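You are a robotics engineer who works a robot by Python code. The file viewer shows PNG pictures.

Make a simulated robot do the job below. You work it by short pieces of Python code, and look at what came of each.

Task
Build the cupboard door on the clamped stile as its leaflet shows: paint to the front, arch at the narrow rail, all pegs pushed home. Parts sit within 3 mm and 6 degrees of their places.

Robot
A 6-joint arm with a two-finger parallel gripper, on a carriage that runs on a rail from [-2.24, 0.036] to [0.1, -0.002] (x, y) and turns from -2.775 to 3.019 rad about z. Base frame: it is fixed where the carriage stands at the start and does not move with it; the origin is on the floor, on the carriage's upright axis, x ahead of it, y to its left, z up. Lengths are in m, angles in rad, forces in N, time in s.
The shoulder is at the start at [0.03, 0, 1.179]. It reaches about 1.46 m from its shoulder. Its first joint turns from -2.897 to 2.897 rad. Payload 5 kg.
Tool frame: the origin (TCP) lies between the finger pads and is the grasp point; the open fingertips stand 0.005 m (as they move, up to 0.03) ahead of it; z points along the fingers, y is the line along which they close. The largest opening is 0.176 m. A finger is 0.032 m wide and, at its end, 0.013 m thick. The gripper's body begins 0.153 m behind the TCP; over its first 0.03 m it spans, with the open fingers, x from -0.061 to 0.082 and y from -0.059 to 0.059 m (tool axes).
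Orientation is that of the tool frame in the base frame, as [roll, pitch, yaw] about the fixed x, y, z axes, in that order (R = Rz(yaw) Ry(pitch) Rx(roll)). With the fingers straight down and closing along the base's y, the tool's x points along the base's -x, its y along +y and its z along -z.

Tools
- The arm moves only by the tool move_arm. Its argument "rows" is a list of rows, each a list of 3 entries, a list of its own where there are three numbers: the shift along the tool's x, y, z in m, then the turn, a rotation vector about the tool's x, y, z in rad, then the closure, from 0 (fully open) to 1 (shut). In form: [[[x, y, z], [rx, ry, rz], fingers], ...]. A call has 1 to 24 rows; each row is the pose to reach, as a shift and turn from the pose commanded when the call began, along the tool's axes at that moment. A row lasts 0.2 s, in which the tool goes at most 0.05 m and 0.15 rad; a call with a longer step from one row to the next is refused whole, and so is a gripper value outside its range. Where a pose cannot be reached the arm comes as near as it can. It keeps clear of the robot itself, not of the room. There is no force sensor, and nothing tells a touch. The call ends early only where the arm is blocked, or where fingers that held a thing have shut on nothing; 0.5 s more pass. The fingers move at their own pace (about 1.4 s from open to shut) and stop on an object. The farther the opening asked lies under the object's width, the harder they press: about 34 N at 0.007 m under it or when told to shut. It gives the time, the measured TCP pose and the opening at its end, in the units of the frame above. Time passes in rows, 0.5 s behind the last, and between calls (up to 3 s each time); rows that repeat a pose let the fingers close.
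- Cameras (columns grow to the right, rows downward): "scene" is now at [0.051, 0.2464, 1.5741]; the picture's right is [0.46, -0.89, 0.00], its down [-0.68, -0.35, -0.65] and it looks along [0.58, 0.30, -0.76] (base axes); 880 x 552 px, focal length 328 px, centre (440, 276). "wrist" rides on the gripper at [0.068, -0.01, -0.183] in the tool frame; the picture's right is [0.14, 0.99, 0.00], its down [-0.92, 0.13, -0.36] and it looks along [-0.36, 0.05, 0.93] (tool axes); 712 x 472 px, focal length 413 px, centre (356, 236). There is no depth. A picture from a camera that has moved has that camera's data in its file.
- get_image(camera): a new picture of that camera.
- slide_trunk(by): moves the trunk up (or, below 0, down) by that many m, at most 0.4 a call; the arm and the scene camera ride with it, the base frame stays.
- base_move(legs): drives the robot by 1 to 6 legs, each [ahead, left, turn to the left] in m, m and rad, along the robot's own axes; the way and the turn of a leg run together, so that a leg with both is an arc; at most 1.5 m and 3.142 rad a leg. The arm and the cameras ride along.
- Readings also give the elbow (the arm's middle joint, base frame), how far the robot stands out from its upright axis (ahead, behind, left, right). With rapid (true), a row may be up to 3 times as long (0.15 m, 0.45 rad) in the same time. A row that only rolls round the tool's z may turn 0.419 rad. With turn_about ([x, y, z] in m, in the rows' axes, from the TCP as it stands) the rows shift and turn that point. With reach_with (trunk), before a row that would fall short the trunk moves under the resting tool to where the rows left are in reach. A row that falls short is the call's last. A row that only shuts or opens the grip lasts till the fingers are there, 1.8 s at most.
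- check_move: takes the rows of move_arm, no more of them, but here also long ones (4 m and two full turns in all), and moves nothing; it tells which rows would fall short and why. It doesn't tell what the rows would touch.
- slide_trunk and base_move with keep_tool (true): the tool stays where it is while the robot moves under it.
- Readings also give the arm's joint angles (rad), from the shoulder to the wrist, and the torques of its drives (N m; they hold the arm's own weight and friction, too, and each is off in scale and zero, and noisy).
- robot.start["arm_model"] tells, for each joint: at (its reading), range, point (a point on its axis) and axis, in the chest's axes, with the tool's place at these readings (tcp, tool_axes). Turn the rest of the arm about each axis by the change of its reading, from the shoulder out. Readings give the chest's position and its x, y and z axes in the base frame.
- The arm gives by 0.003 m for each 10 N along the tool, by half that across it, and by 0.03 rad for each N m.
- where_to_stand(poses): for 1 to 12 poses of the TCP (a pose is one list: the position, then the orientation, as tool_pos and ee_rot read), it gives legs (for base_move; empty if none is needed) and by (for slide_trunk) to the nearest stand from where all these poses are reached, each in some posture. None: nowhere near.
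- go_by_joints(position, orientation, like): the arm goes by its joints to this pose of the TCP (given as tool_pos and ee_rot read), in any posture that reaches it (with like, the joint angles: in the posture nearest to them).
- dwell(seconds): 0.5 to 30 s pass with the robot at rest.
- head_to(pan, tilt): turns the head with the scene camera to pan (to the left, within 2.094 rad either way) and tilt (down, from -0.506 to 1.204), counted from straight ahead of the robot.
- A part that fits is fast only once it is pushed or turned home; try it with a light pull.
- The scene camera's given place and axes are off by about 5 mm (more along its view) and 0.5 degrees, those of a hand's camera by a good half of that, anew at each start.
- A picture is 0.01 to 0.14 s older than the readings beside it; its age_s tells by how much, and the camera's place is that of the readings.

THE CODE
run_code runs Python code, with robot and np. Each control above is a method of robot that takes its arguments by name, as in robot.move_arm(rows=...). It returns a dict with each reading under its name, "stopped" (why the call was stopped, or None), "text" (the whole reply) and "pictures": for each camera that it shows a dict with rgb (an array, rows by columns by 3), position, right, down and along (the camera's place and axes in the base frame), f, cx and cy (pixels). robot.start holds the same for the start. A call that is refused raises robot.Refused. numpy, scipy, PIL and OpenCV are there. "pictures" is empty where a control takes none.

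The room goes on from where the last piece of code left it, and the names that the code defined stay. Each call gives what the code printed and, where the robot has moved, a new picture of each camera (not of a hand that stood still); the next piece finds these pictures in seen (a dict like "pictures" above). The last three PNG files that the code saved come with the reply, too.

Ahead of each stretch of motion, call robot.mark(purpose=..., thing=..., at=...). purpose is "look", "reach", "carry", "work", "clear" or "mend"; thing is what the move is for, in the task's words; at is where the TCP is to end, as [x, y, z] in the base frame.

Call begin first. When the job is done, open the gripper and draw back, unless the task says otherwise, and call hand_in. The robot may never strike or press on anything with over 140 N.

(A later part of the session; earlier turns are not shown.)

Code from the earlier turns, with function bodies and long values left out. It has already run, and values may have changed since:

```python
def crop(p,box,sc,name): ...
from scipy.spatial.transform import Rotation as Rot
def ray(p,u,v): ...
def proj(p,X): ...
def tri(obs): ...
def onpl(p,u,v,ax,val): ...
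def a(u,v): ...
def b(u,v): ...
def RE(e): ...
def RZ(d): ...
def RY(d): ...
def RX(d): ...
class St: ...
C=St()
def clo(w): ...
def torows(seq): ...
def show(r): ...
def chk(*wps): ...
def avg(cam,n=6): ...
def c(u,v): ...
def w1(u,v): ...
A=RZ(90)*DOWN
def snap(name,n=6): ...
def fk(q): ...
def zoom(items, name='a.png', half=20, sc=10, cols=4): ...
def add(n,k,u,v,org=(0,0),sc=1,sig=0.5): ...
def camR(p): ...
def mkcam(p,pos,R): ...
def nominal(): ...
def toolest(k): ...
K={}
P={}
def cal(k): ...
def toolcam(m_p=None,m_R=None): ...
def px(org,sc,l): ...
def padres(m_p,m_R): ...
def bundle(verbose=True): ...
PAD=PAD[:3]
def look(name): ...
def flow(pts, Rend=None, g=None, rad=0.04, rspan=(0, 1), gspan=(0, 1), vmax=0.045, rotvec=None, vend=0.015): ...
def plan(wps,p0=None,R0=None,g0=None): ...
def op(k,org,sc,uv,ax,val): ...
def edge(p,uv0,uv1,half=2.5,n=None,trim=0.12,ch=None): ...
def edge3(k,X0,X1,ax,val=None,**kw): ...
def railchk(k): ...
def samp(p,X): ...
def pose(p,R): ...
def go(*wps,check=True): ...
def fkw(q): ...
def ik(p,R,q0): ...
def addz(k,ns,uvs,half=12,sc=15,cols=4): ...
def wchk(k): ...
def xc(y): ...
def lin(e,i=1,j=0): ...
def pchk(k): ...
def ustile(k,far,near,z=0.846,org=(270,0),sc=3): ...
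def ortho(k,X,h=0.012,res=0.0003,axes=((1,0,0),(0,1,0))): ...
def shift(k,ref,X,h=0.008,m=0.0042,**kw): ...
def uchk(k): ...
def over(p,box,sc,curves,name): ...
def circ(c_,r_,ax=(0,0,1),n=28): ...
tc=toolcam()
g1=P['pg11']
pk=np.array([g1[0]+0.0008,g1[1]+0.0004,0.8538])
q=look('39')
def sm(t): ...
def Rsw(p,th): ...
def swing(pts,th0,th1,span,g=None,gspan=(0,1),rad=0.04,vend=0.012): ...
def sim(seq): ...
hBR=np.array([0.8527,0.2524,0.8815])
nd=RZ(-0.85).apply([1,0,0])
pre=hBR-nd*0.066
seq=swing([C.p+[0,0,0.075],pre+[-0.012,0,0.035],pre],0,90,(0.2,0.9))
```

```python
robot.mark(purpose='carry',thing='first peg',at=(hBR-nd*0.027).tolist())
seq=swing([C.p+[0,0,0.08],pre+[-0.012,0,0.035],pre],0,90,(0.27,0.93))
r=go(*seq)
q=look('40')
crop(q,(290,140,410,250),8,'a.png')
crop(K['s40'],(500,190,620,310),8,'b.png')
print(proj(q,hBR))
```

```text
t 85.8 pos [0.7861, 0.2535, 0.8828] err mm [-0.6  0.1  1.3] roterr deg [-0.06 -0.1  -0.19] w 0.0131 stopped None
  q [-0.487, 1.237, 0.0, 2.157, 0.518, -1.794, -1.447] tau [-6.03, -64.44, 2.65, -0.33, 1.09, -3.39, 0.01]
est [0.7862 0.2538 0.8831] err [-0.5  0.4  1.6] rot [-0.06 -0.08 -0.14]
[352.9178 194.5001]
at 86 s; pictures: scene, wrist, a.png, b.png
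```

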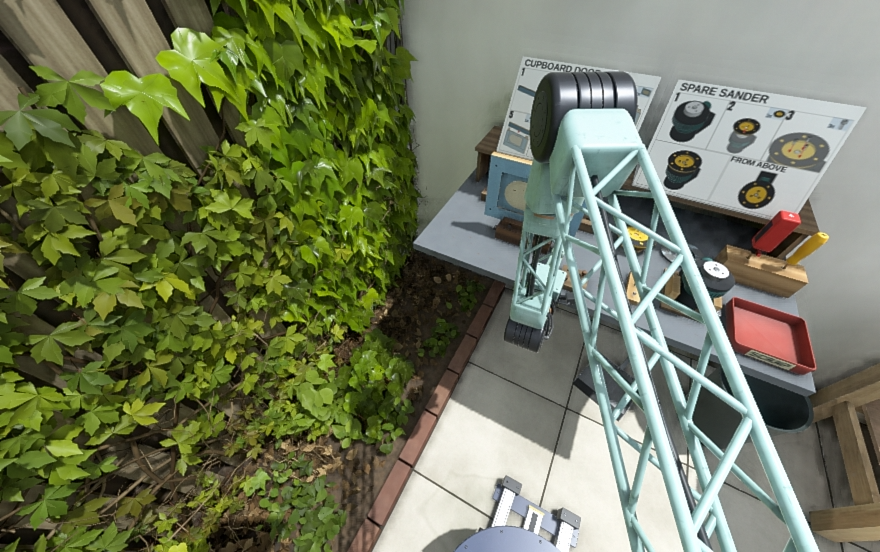

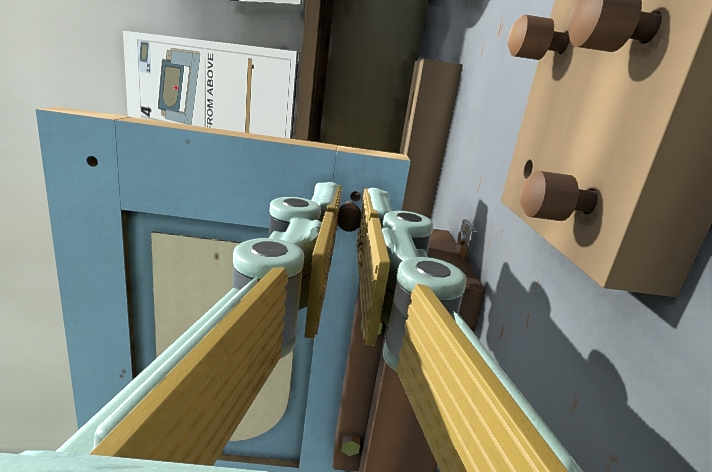

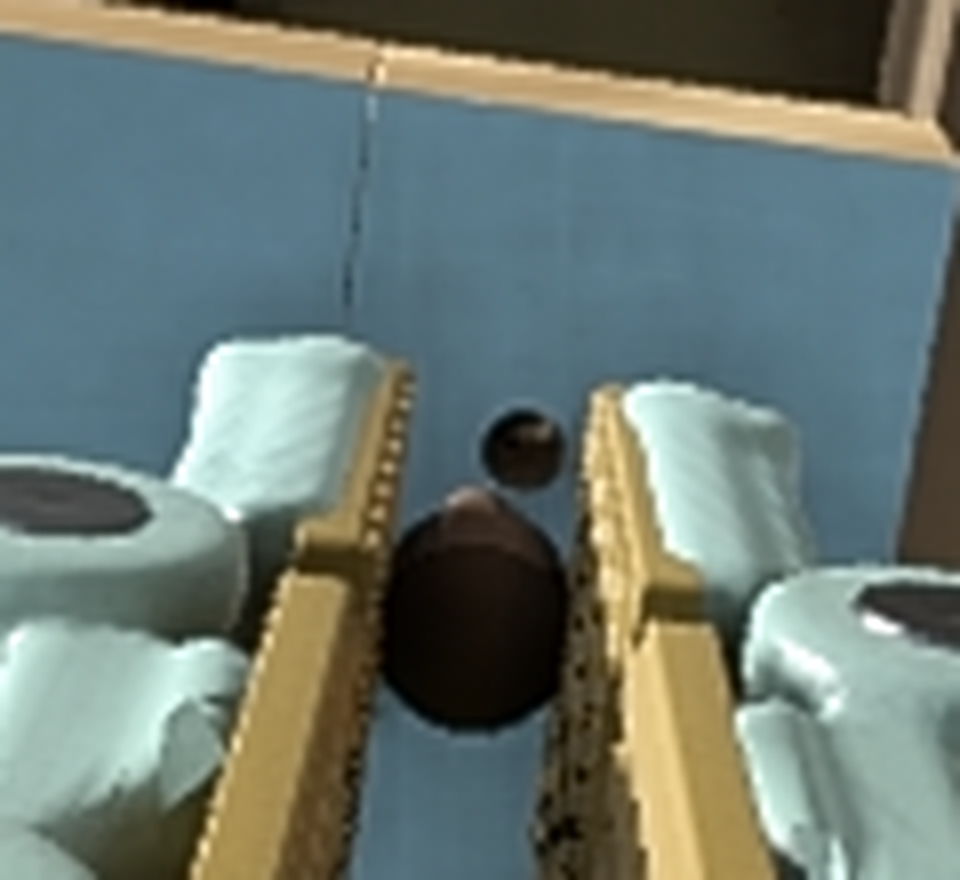

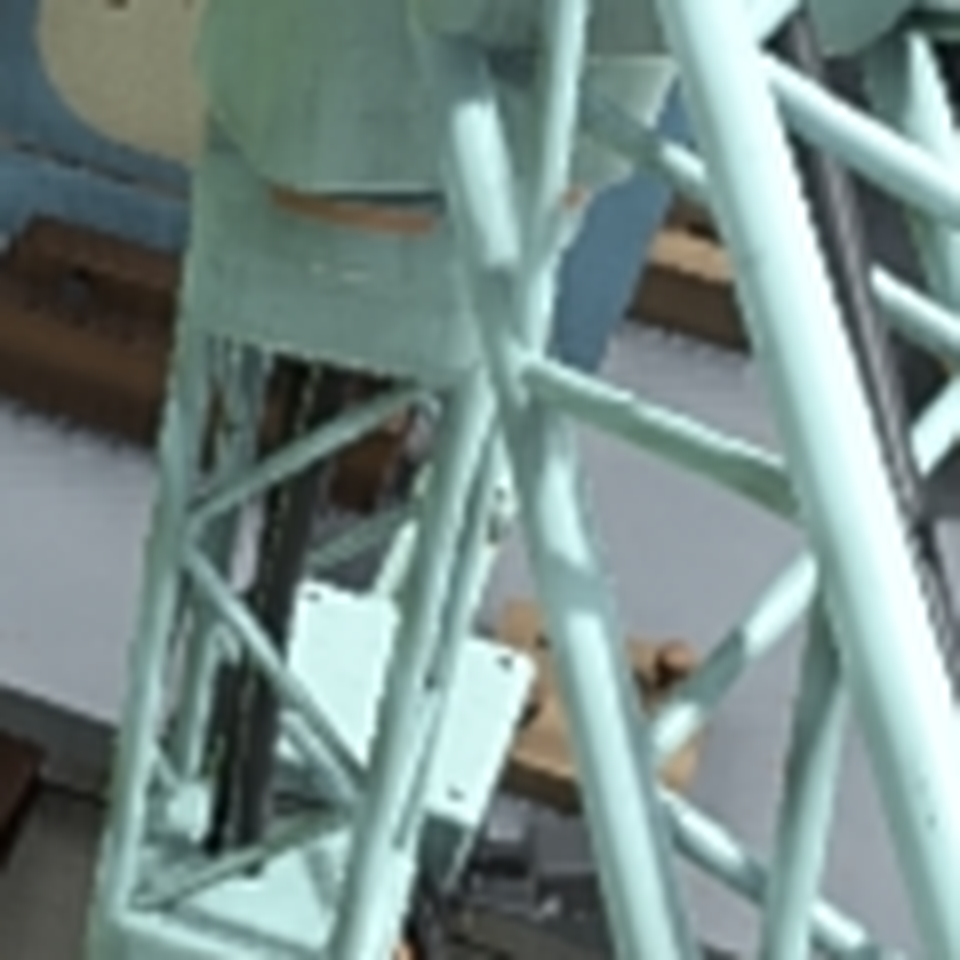

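```python
def onplane(p,u,v,X0,n):
    o,d=ray(p,u,v);return o+d*((np.array(X0)-o)@n)/(d@n)
def totool(k,X):return K[k]['tR'].inv().apply(X-K[k]['tp'])
q=K['40']
h=onplane(q,290+524/8,140+449/8,hBR,nd);print('hole',h,totool('40',h))
print('TR',onplane(q,92.3,161.3,hBR,nd),'corner',onplane(q,290+372/8,140+88/8,hBR,nd),onplane(q,290+958/8,140+165/8,hBR,nd))
print('hole dia',np.linalg.norm(onplane(q,290+483/8,140+445/8,hBR,nd)-onplane(q,290+566/8,140+453/8,hBR,nd)))
def tcam(k):
    t=toolcam();t['rgb']=K[k]['rgb'];return t
tc=tcam('40');hc=onpl(tc,290+474/8,140+638/8,2,0.0175);print('head',hc,'tip edge',onpl(tc,290+473/8,140+487/8,2,0.046))
t2=dict(tc);t2['rgb']=(255*(tc['rgb']/255.)**0.55).astype(np.uint8)
over(t2,(325,180,380,240),16,[circ(hc+[0,0,dz],r_) for dz,r_ in((0,.0065),(.009,.0065),(.026,.003),(.029,.0018))],'a.png')
crop(q,(480,0,712,260),5,'b.png');crop(K['20'],(650,320,712,390),12,'c.png')
```

```text
hole [0.8527 0.2532 0.8798] [-0.0006  0.0034  0.0665]
TR [0.8527 0.2533 1.0416] corner [0.8523 0.2269 0.8949] [0.8523 0.2266 0.85  ]
hole dia 0.006553033920316777
head [-0.0003  0.      0.0175] tip edge [ 0.0016 -0.0007  0.046 ]
at 86 s; pictures: a.png, b.png, c.png
```

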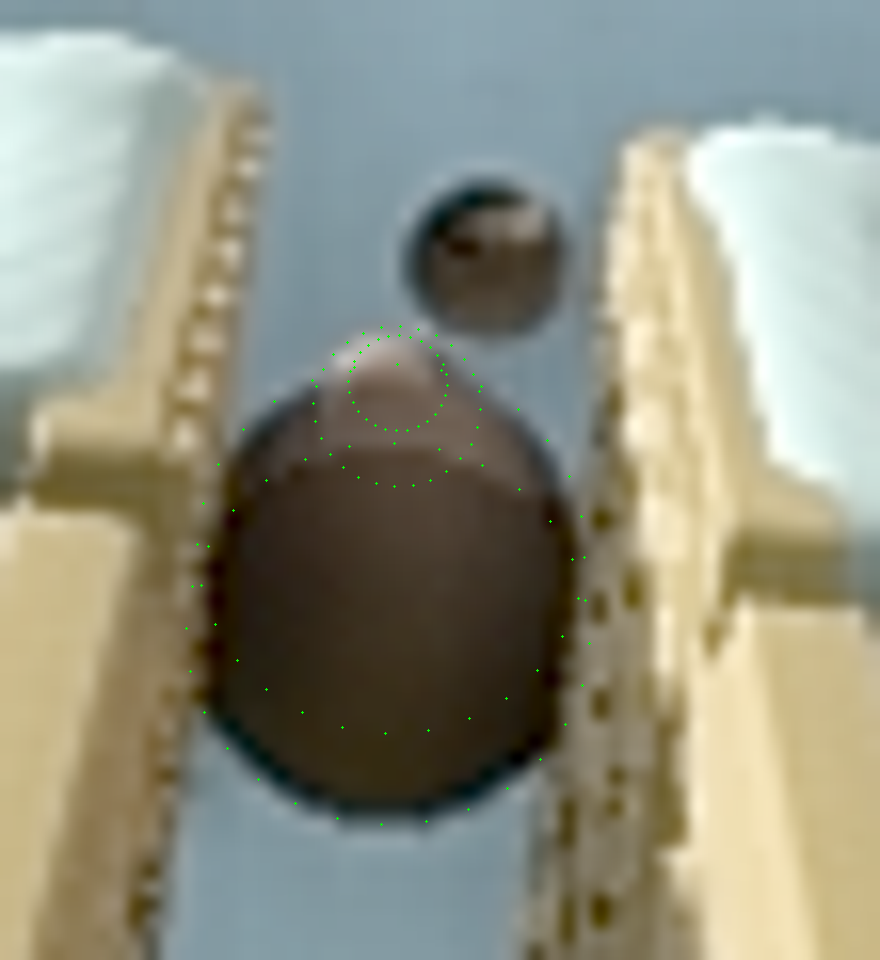

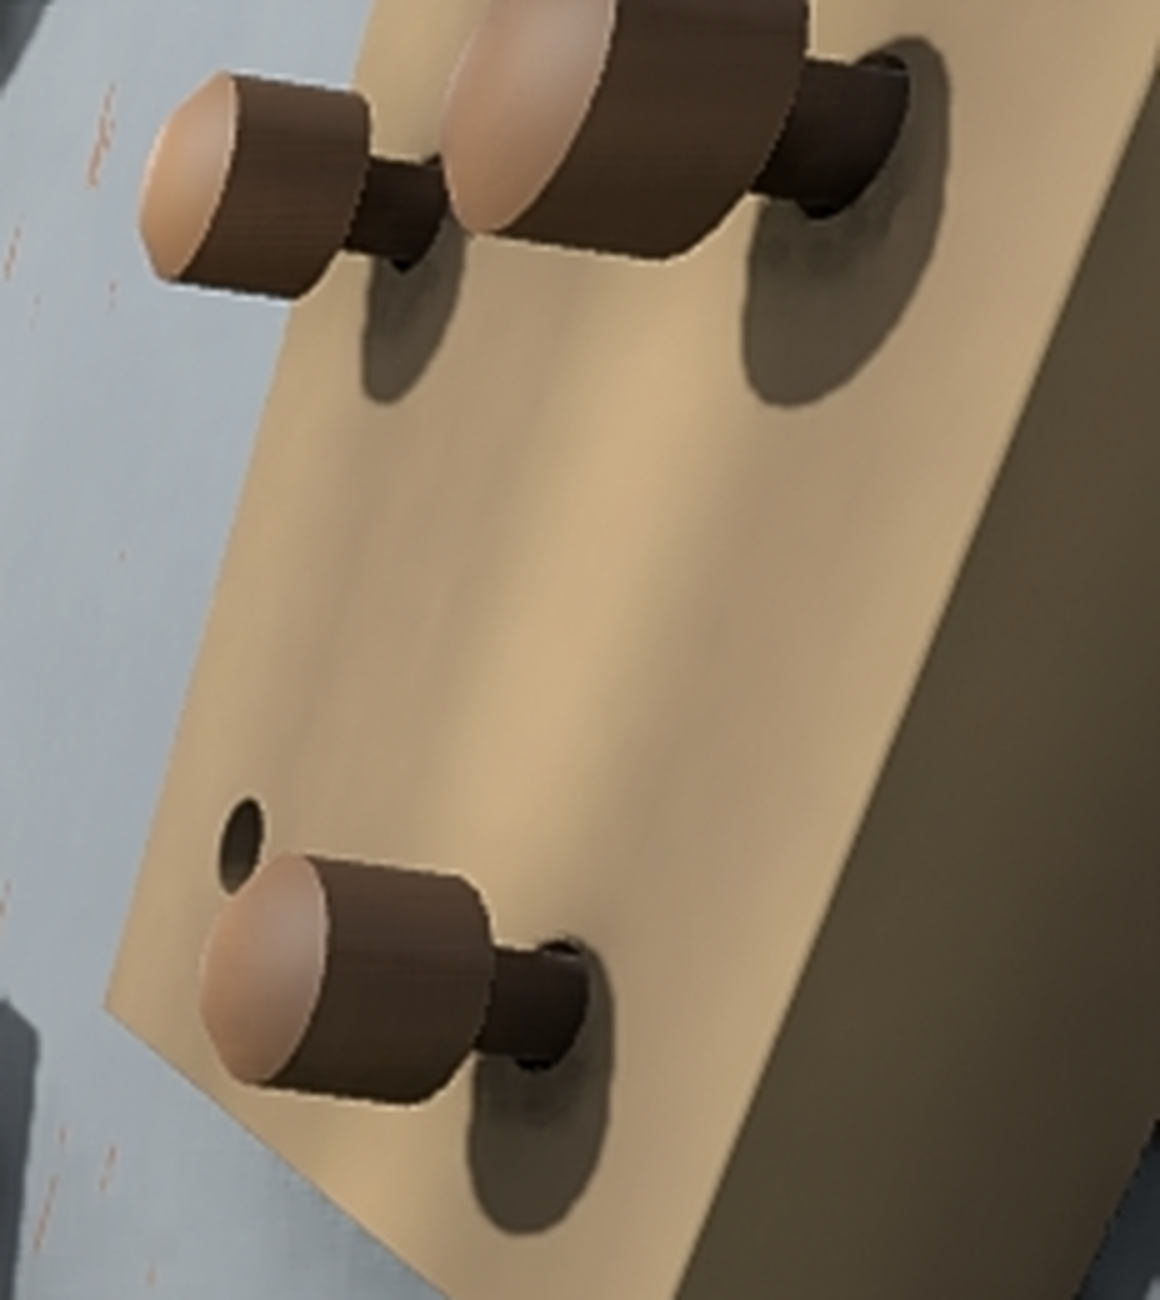

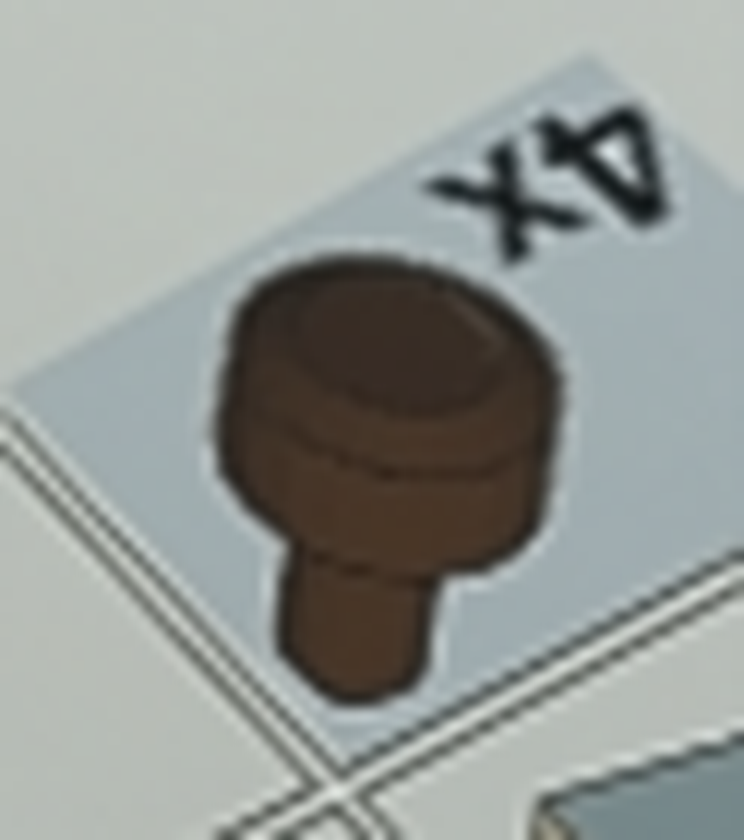

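```python
def tmove(dx,dy,dz,st=0.005,g=None):return (C.p+C.R.apply(np.array([dx,dy,dz])*1e-3),None,g,st)
def pegview(k,name='a.png',curves=[]):
    t2=tcam(k);t2['rgb']=(255*(t2['rgb']/255.)**0.6).astype(np.uint8);over(t2,(325,180,380,240),16,curves,name)
r=go(tmove(0.4,4.1,14))
q=look('41')
ht=totool('41',h);print(ht)
pegview('41',curves=[circ(ht,.00325),circ([-.0007,-.0007,ht[2]],.0004,n=8)])
crop(q,(20,90,440,260),4,'b.png')
```

```text
t 86.9 pos [0.8013, 0.2557, 0.8792] err mm [0.6 2.9 1.8] roterr deg [-0.06 -0.04 -0.19] w 0.0131 stopped None
  q [-0.476, 1.241, 0.0, 2.129, 0.504, -1.772, -1.463] tau [-5.34, -64.47, 2.52, -1.06, 0.88, -3.42, -0.08]
est [0.8002 0.2551 0.8789] err [-0.5  2.3  1.5] rot [-0.08 -0.02 -0.2 ]
[ 0.0009 -0.0009  0.0526]
at 87 s; pictures: scene, wrist, a.png, b.png
```

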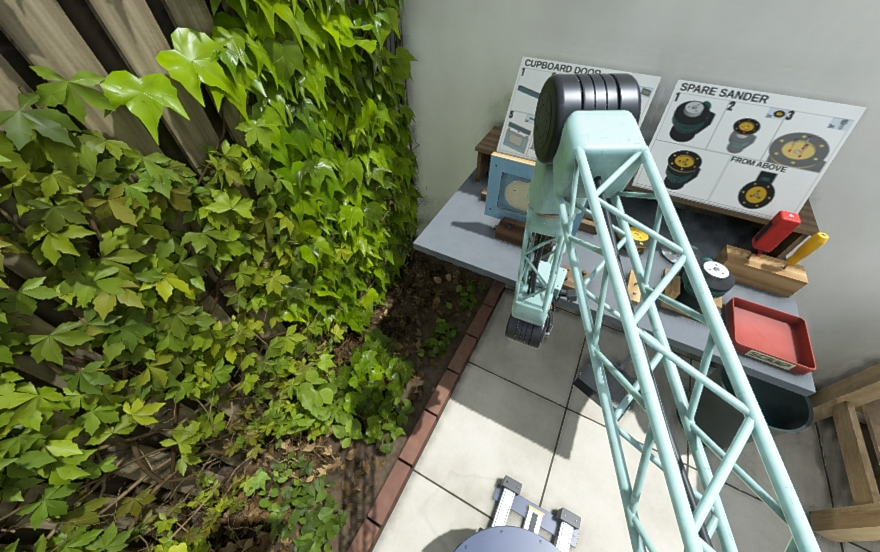

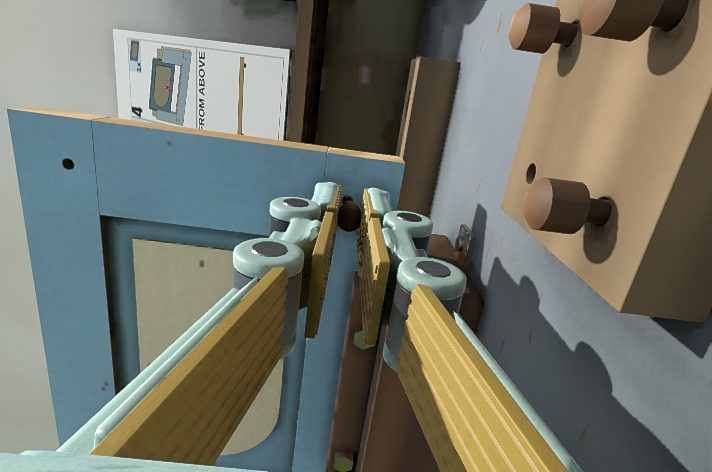

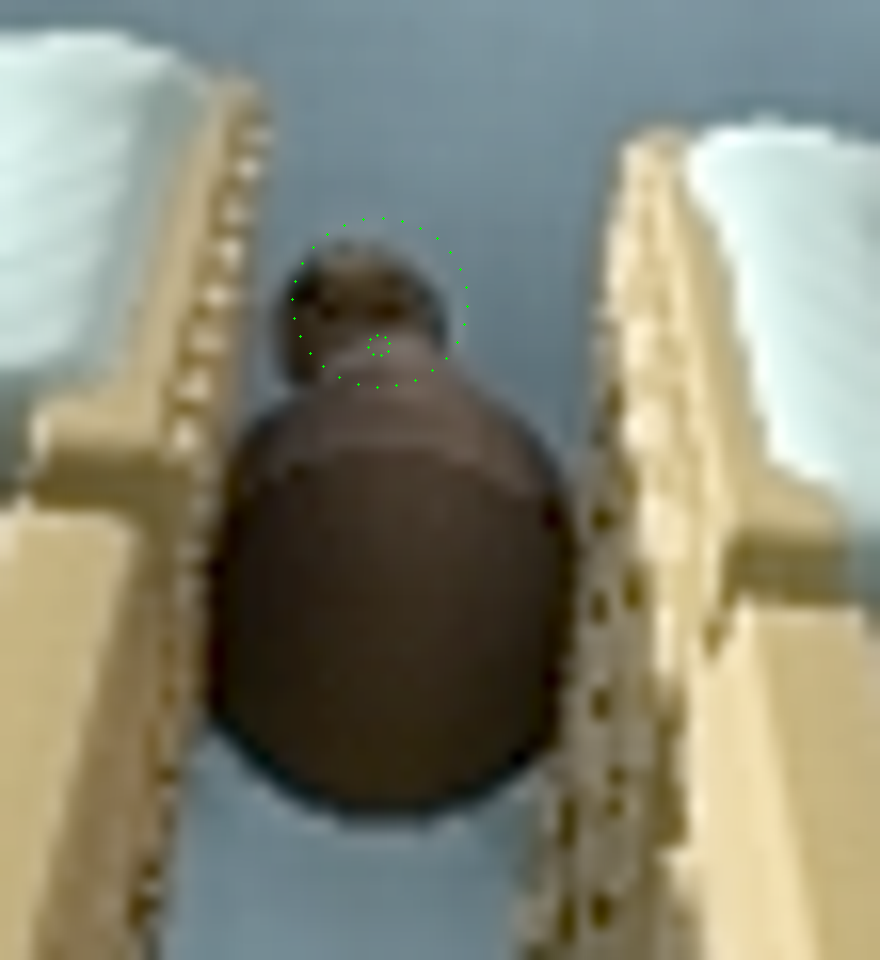

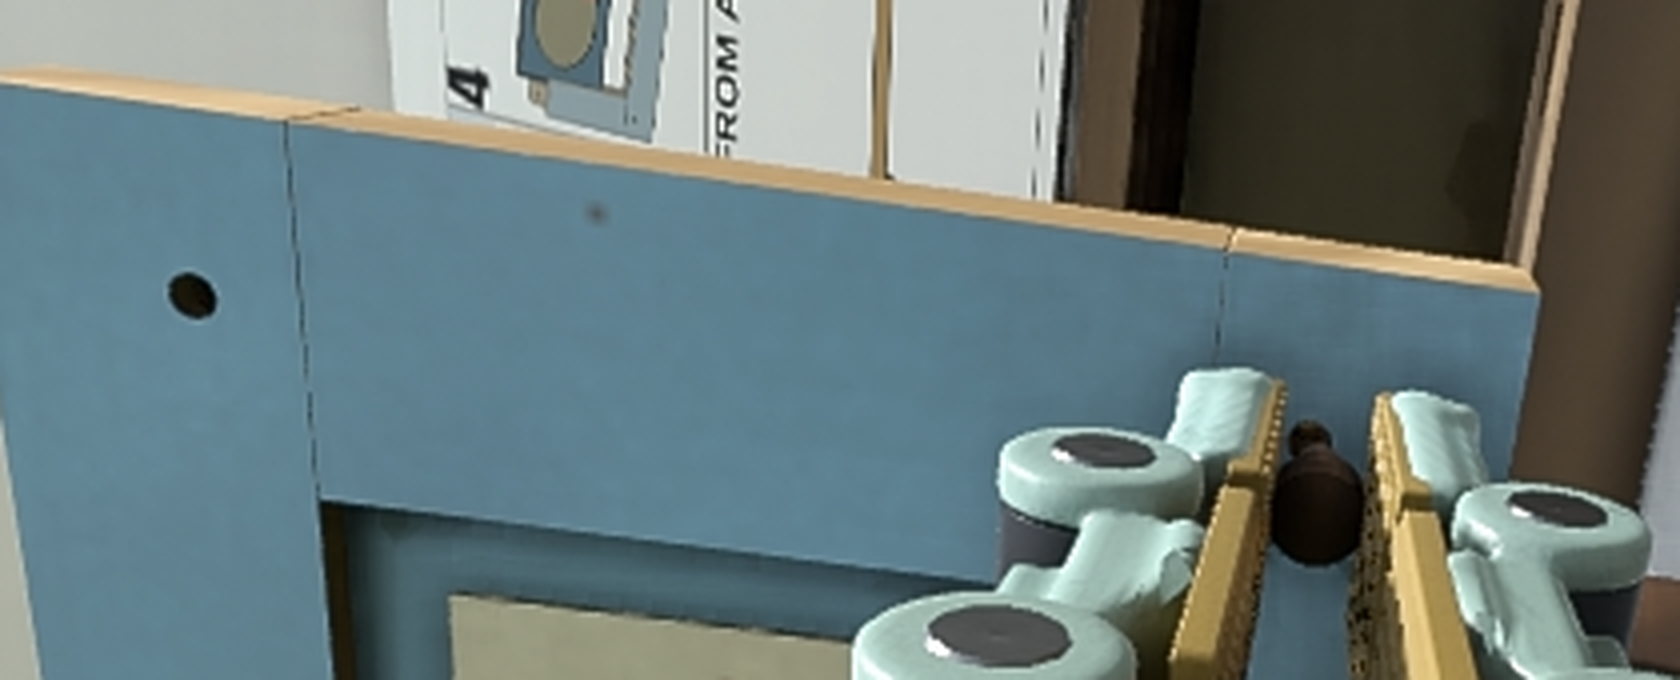

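```python
robot.mark(purpose='work',thing='first peg',at=(hBR-nd*0.027).tolist())
r=go(tmove(0.7,-0.9,2),tmove(0.7,-0.9,13,0.003))
q=look('42')
ht=totool('42',h);print(ht)
pegview('42',curves=[circ(ht,.00325)])
```

```text
t 88.1 pos [0.8142, 0.2537, 0.8801] err mm [0.5 1.8 1.8] roterr deg [ 0.05 -0.28 -0.08] w 0.0131 stopped None
  q [-0.463, 1.239, 0.0, 2.107, 0.487, -1.756, -1.477] tau [-3.86, -62.63, 2.75, -0.86, 1.64, -2.27, 0.05]
est [0.8134 0.2538 0.8801] err [-0.3  1.9  1.8] rot [-0.01 -0.24 -0.07]
[-0.0001  0.0005  0.0393]
at 88 s; pictures: scene, wrist, a.png
```

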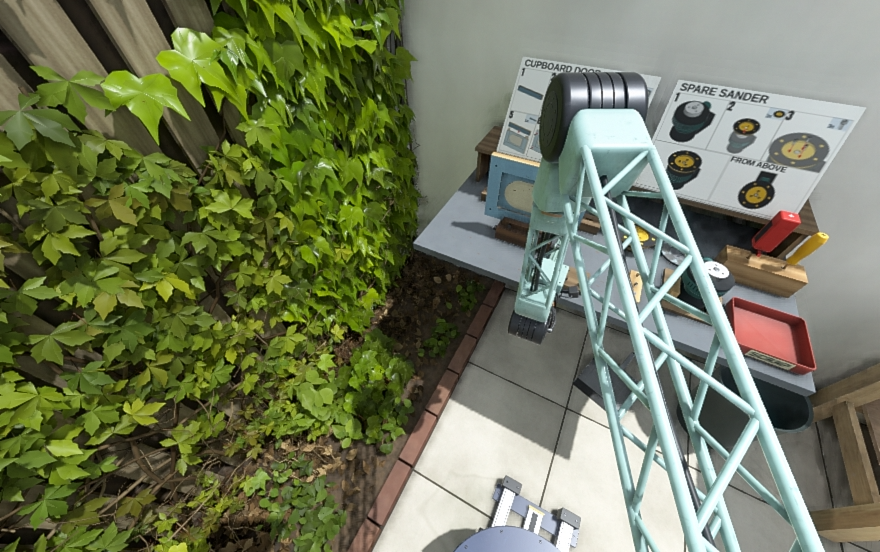

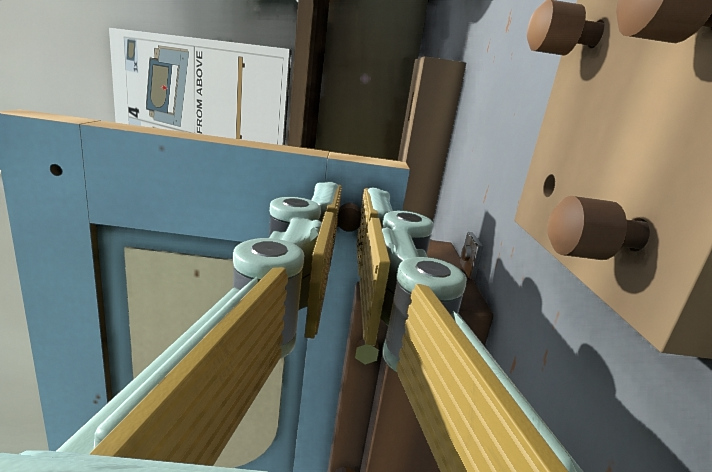

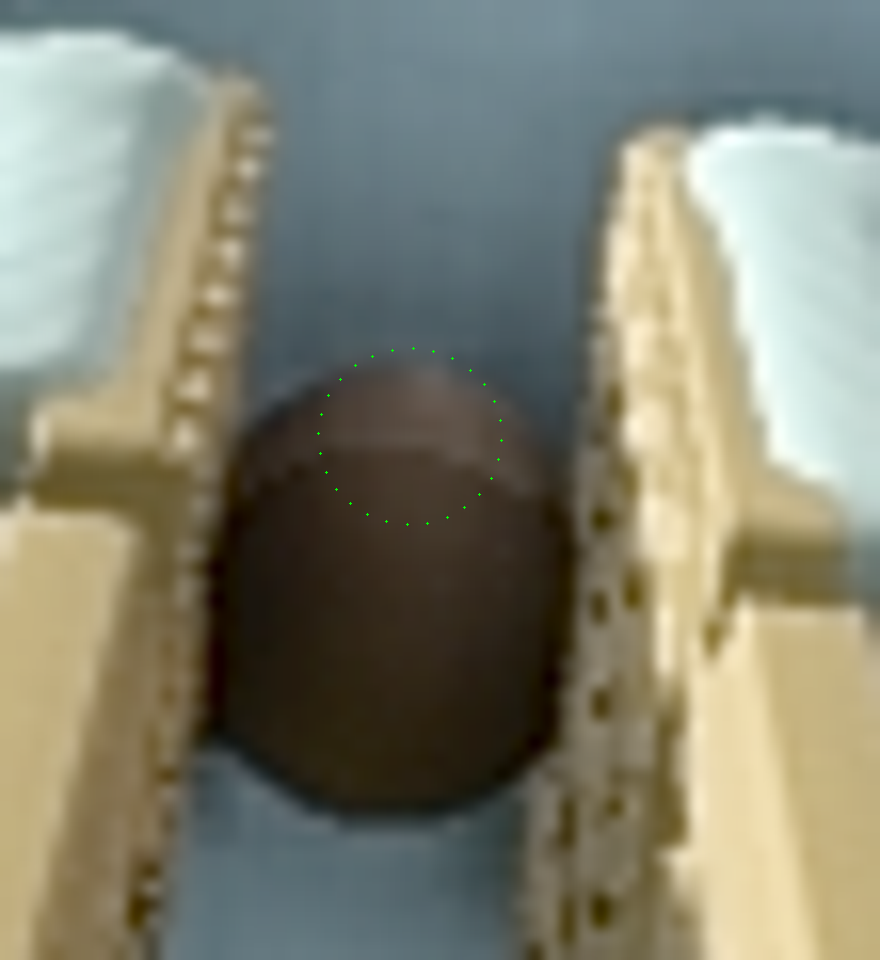

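```python
r=go(tmove(0,0.2,21,0.003))
q=look('43')
ht=totool('43',h);print(ht)
pegview('43',curves=[circ(ht,.00325)])
```

```text
t 89.9 pos [0.8247, 0.2533, 0.879] err mm [-10.    1.7   0.9] roterr deg [-0.17 -0.16 -0.08] w 0.0131 stopped None
  q [-0.454, 1.237, 0.0, 2.086, 0.478, -1.731, -1.491] tau [1.4, -69.45, 2.02, -13.01, 0.18, -1.71, -0.11]
est [0.8246 0.2529 0.8785] err [-10.1   1.4   0.4] rot [-0.11 -0.11 -0.08]
[-0.0007 -0.0011  0.0281]
at 90 s; pictures: scene, wrist, a.png
```

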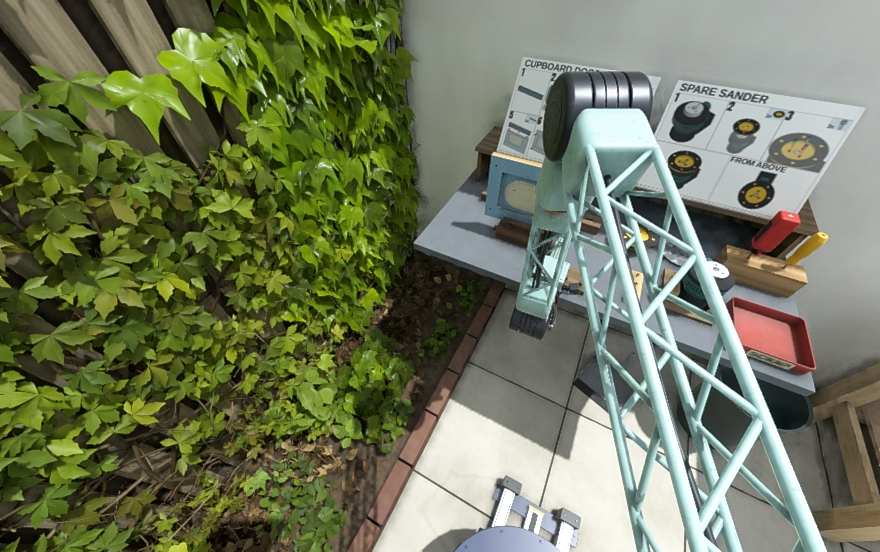

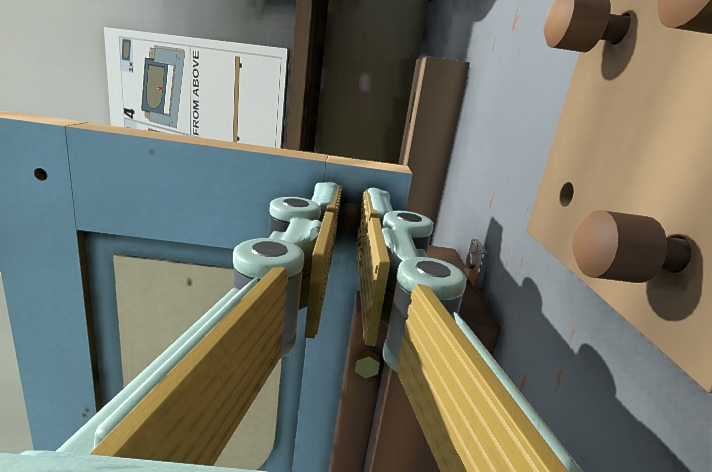

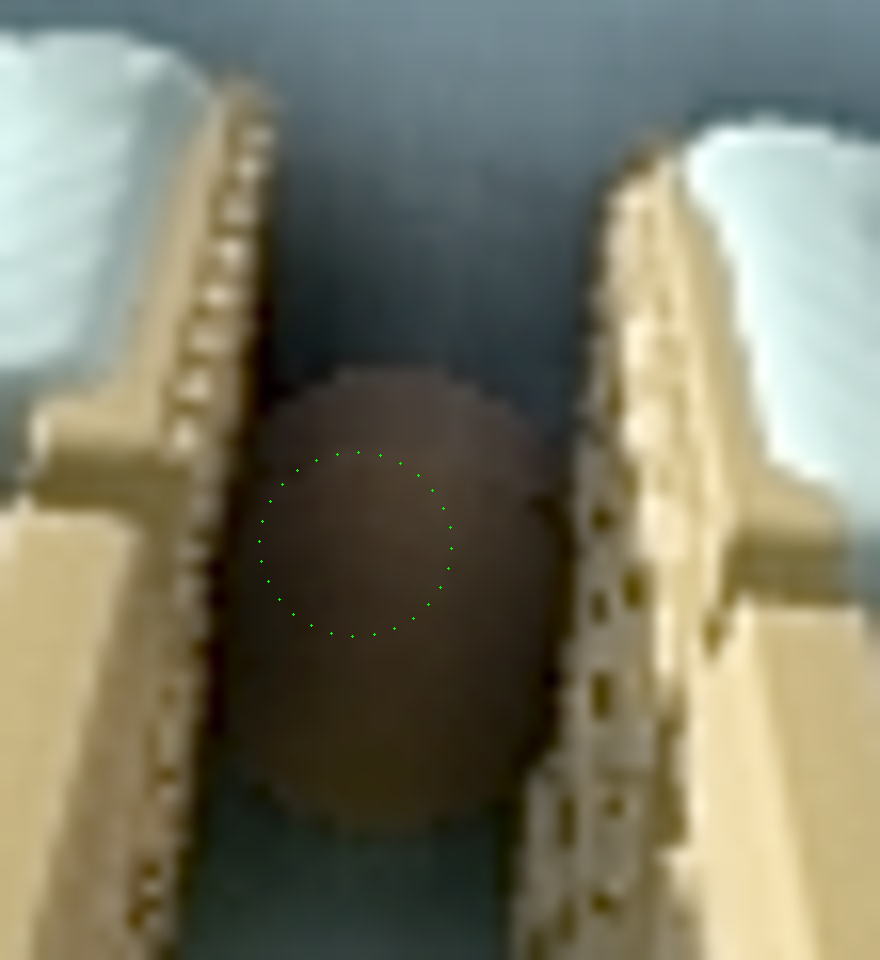

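```python
r=go(tmove(0,0,-13.5,0.007))
q=look('44')
ht=totool('44',h);print(ht)
pegview('44')
def rng(k,k0,pts):
    # change of the door's range from two door features
    pass
zoom([(K[k],41,174,k) for k in('43','44')]+[(K[k],600,245,k) for k in('43','44')],'b.png',half=30,sc=7)
```

```text
t 90.7 pos [0.8232, 0.253, 0.8796] err mm [2.  1.2 1.5] roterr deg [-0.11  0.01 -0.02] w 0.0131 stopped None
  q [-0.456, 1.236, 0.0, 2.093, 0.476, -1.737, -1.487] tau [-5.16, -66.08, 2.87, -0.74, 1.95, -2.82, 0.1]
est [0.8226 0.253  0.8798] err [1.4 1.2 1.7] rot [-0.1   0.07  0.02]
[-0.0007  0.      0.0301]
at 91 s; pictures: scene, wrist, a.png, b.png
```

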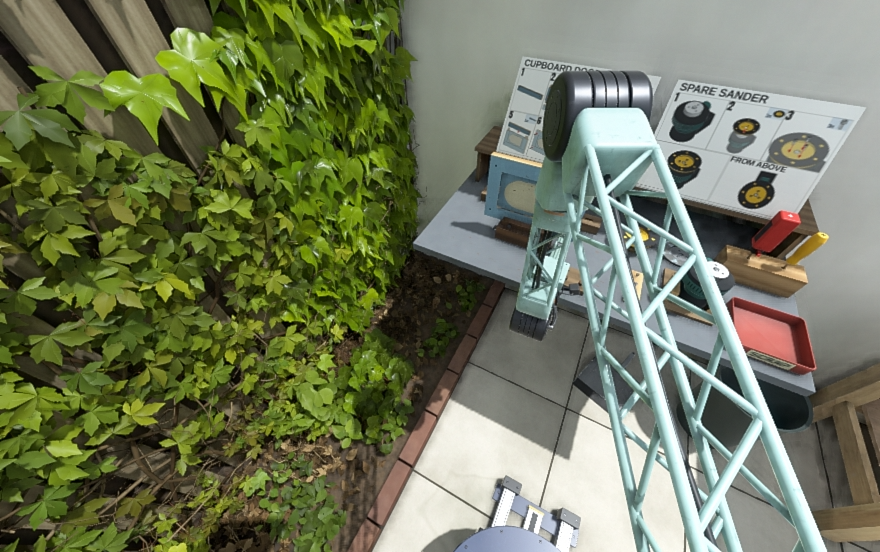

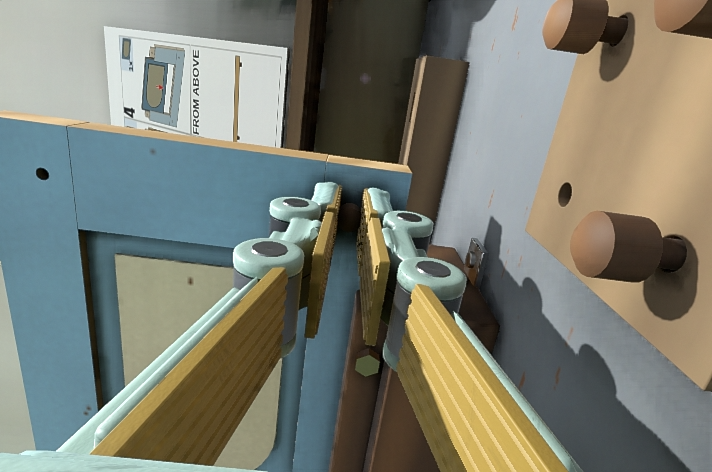

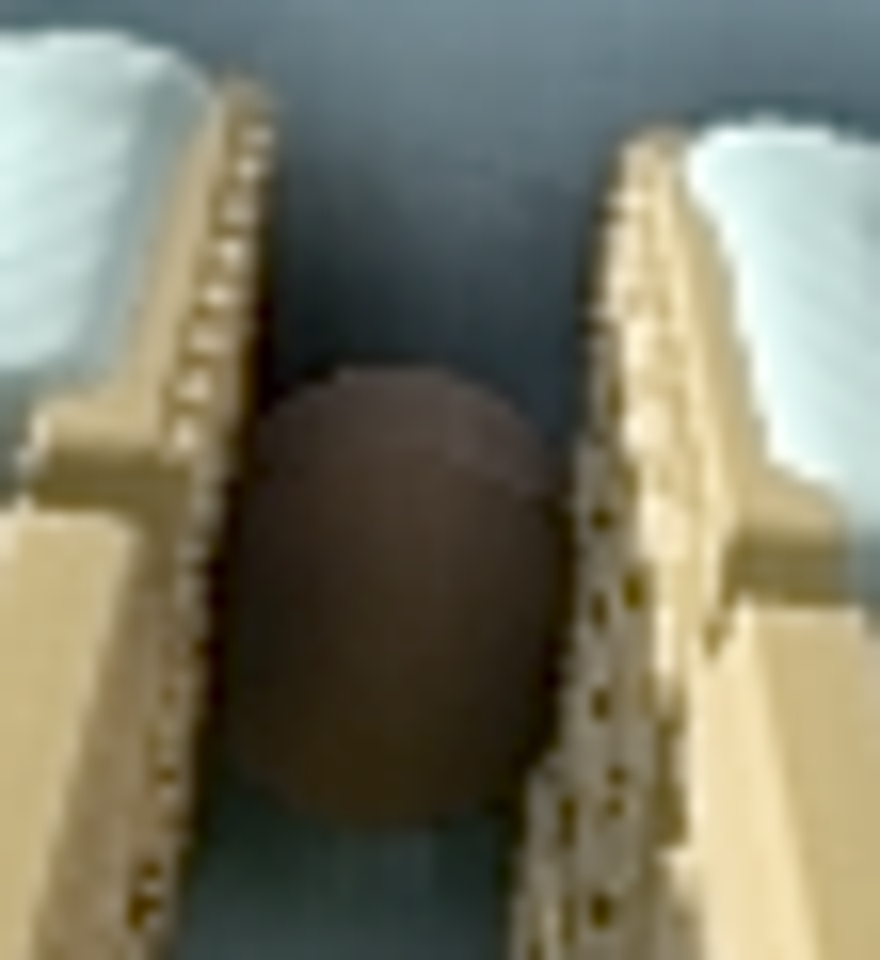

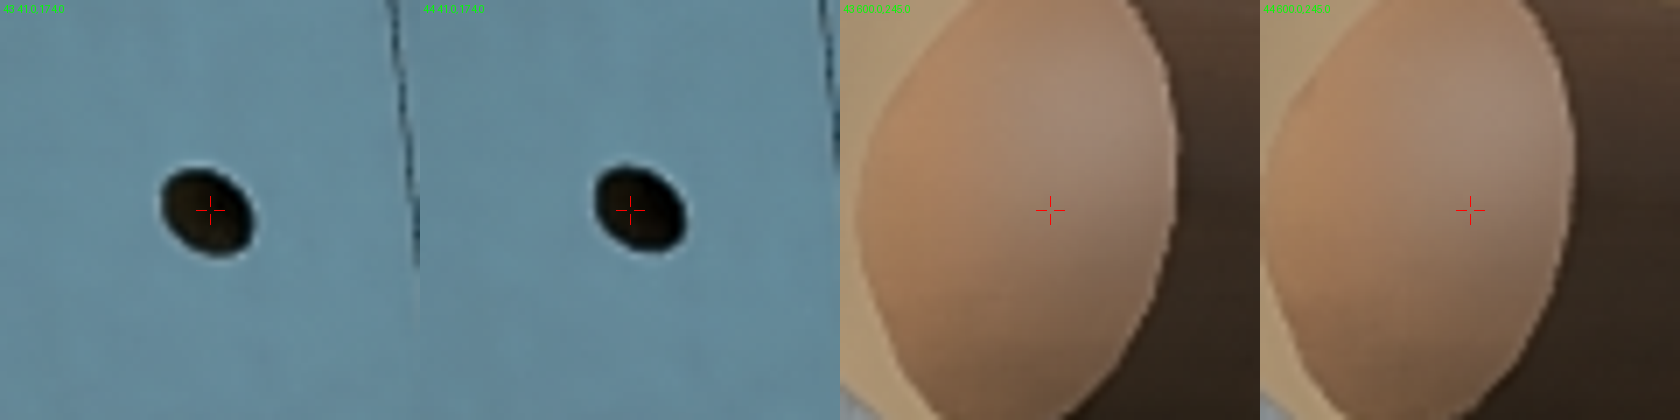

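```python
r=go(tmove(0,0,-3,0.007))
q=look('45')
ht=totool('45',h);print(ht)
zoom([(K[k],41,174,k) for k in('43','44','45')],'b.png',half=30,sc=7)
```

```text
t 91.1 pos [0.818, 0.2535, 0.88] err mm [-0.2  1.7  1.9] roterr deg [-0.11  0.07 -0.02] w 0.0131 stopped None
  q [-0.457, 1.236, 0.0, 2.1, 0.478, -1.742, -1.484] tau [-3.99, -63.23, 1.57, -0.2, 2.05, -3.31, 0.05]
est [0.8183 0.2535 0.8795] err [0.1 1.7 1.4] rot [-0.1   0.13  0.02]
[-0.0002 -0.0003  0.0345]
at 91 s; pictures: scene, wrist, b.png
```

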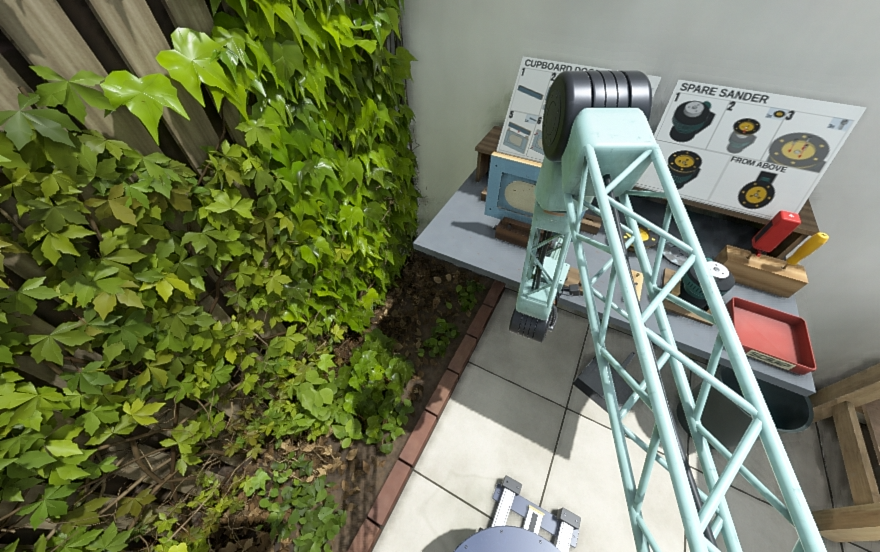

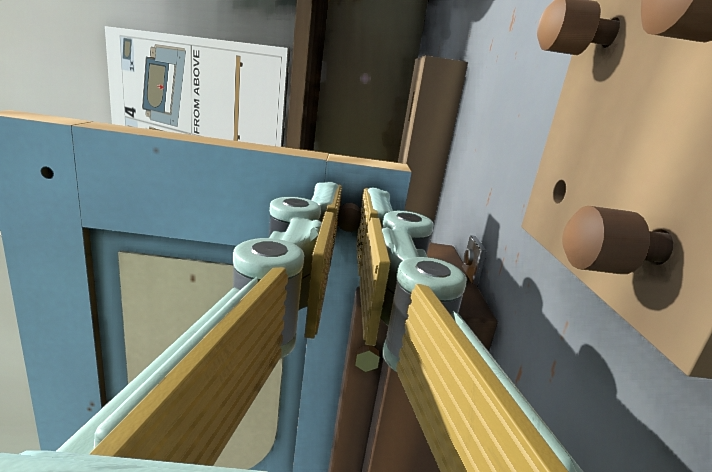

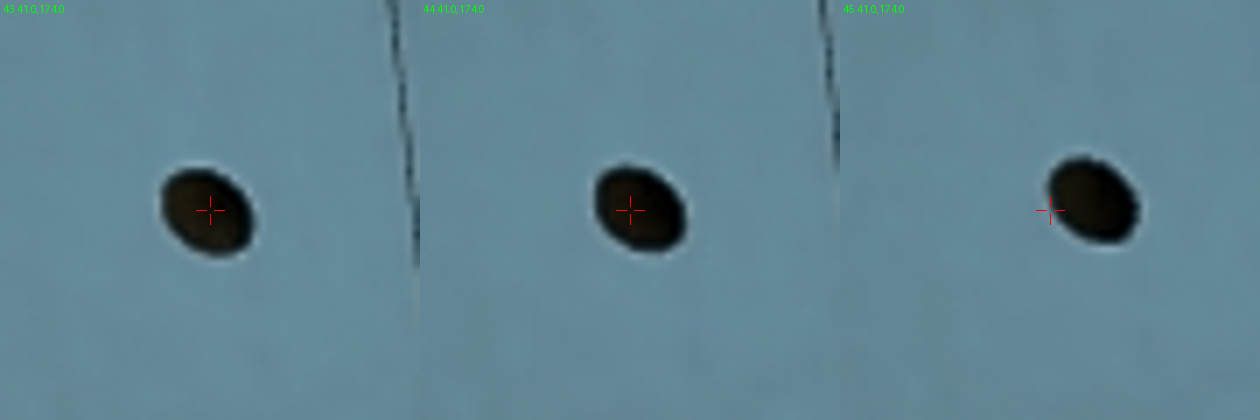

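```python
crop(K['43'],(510,0,712,330),5,'a.png')
crop(K['40'],(20,90,440,260),4,'b.png')
crop(K['43'],(20,90,440,260),4,'c.png')
```

```text
at 91 s; pictures: a.png, b.png, c.png
```

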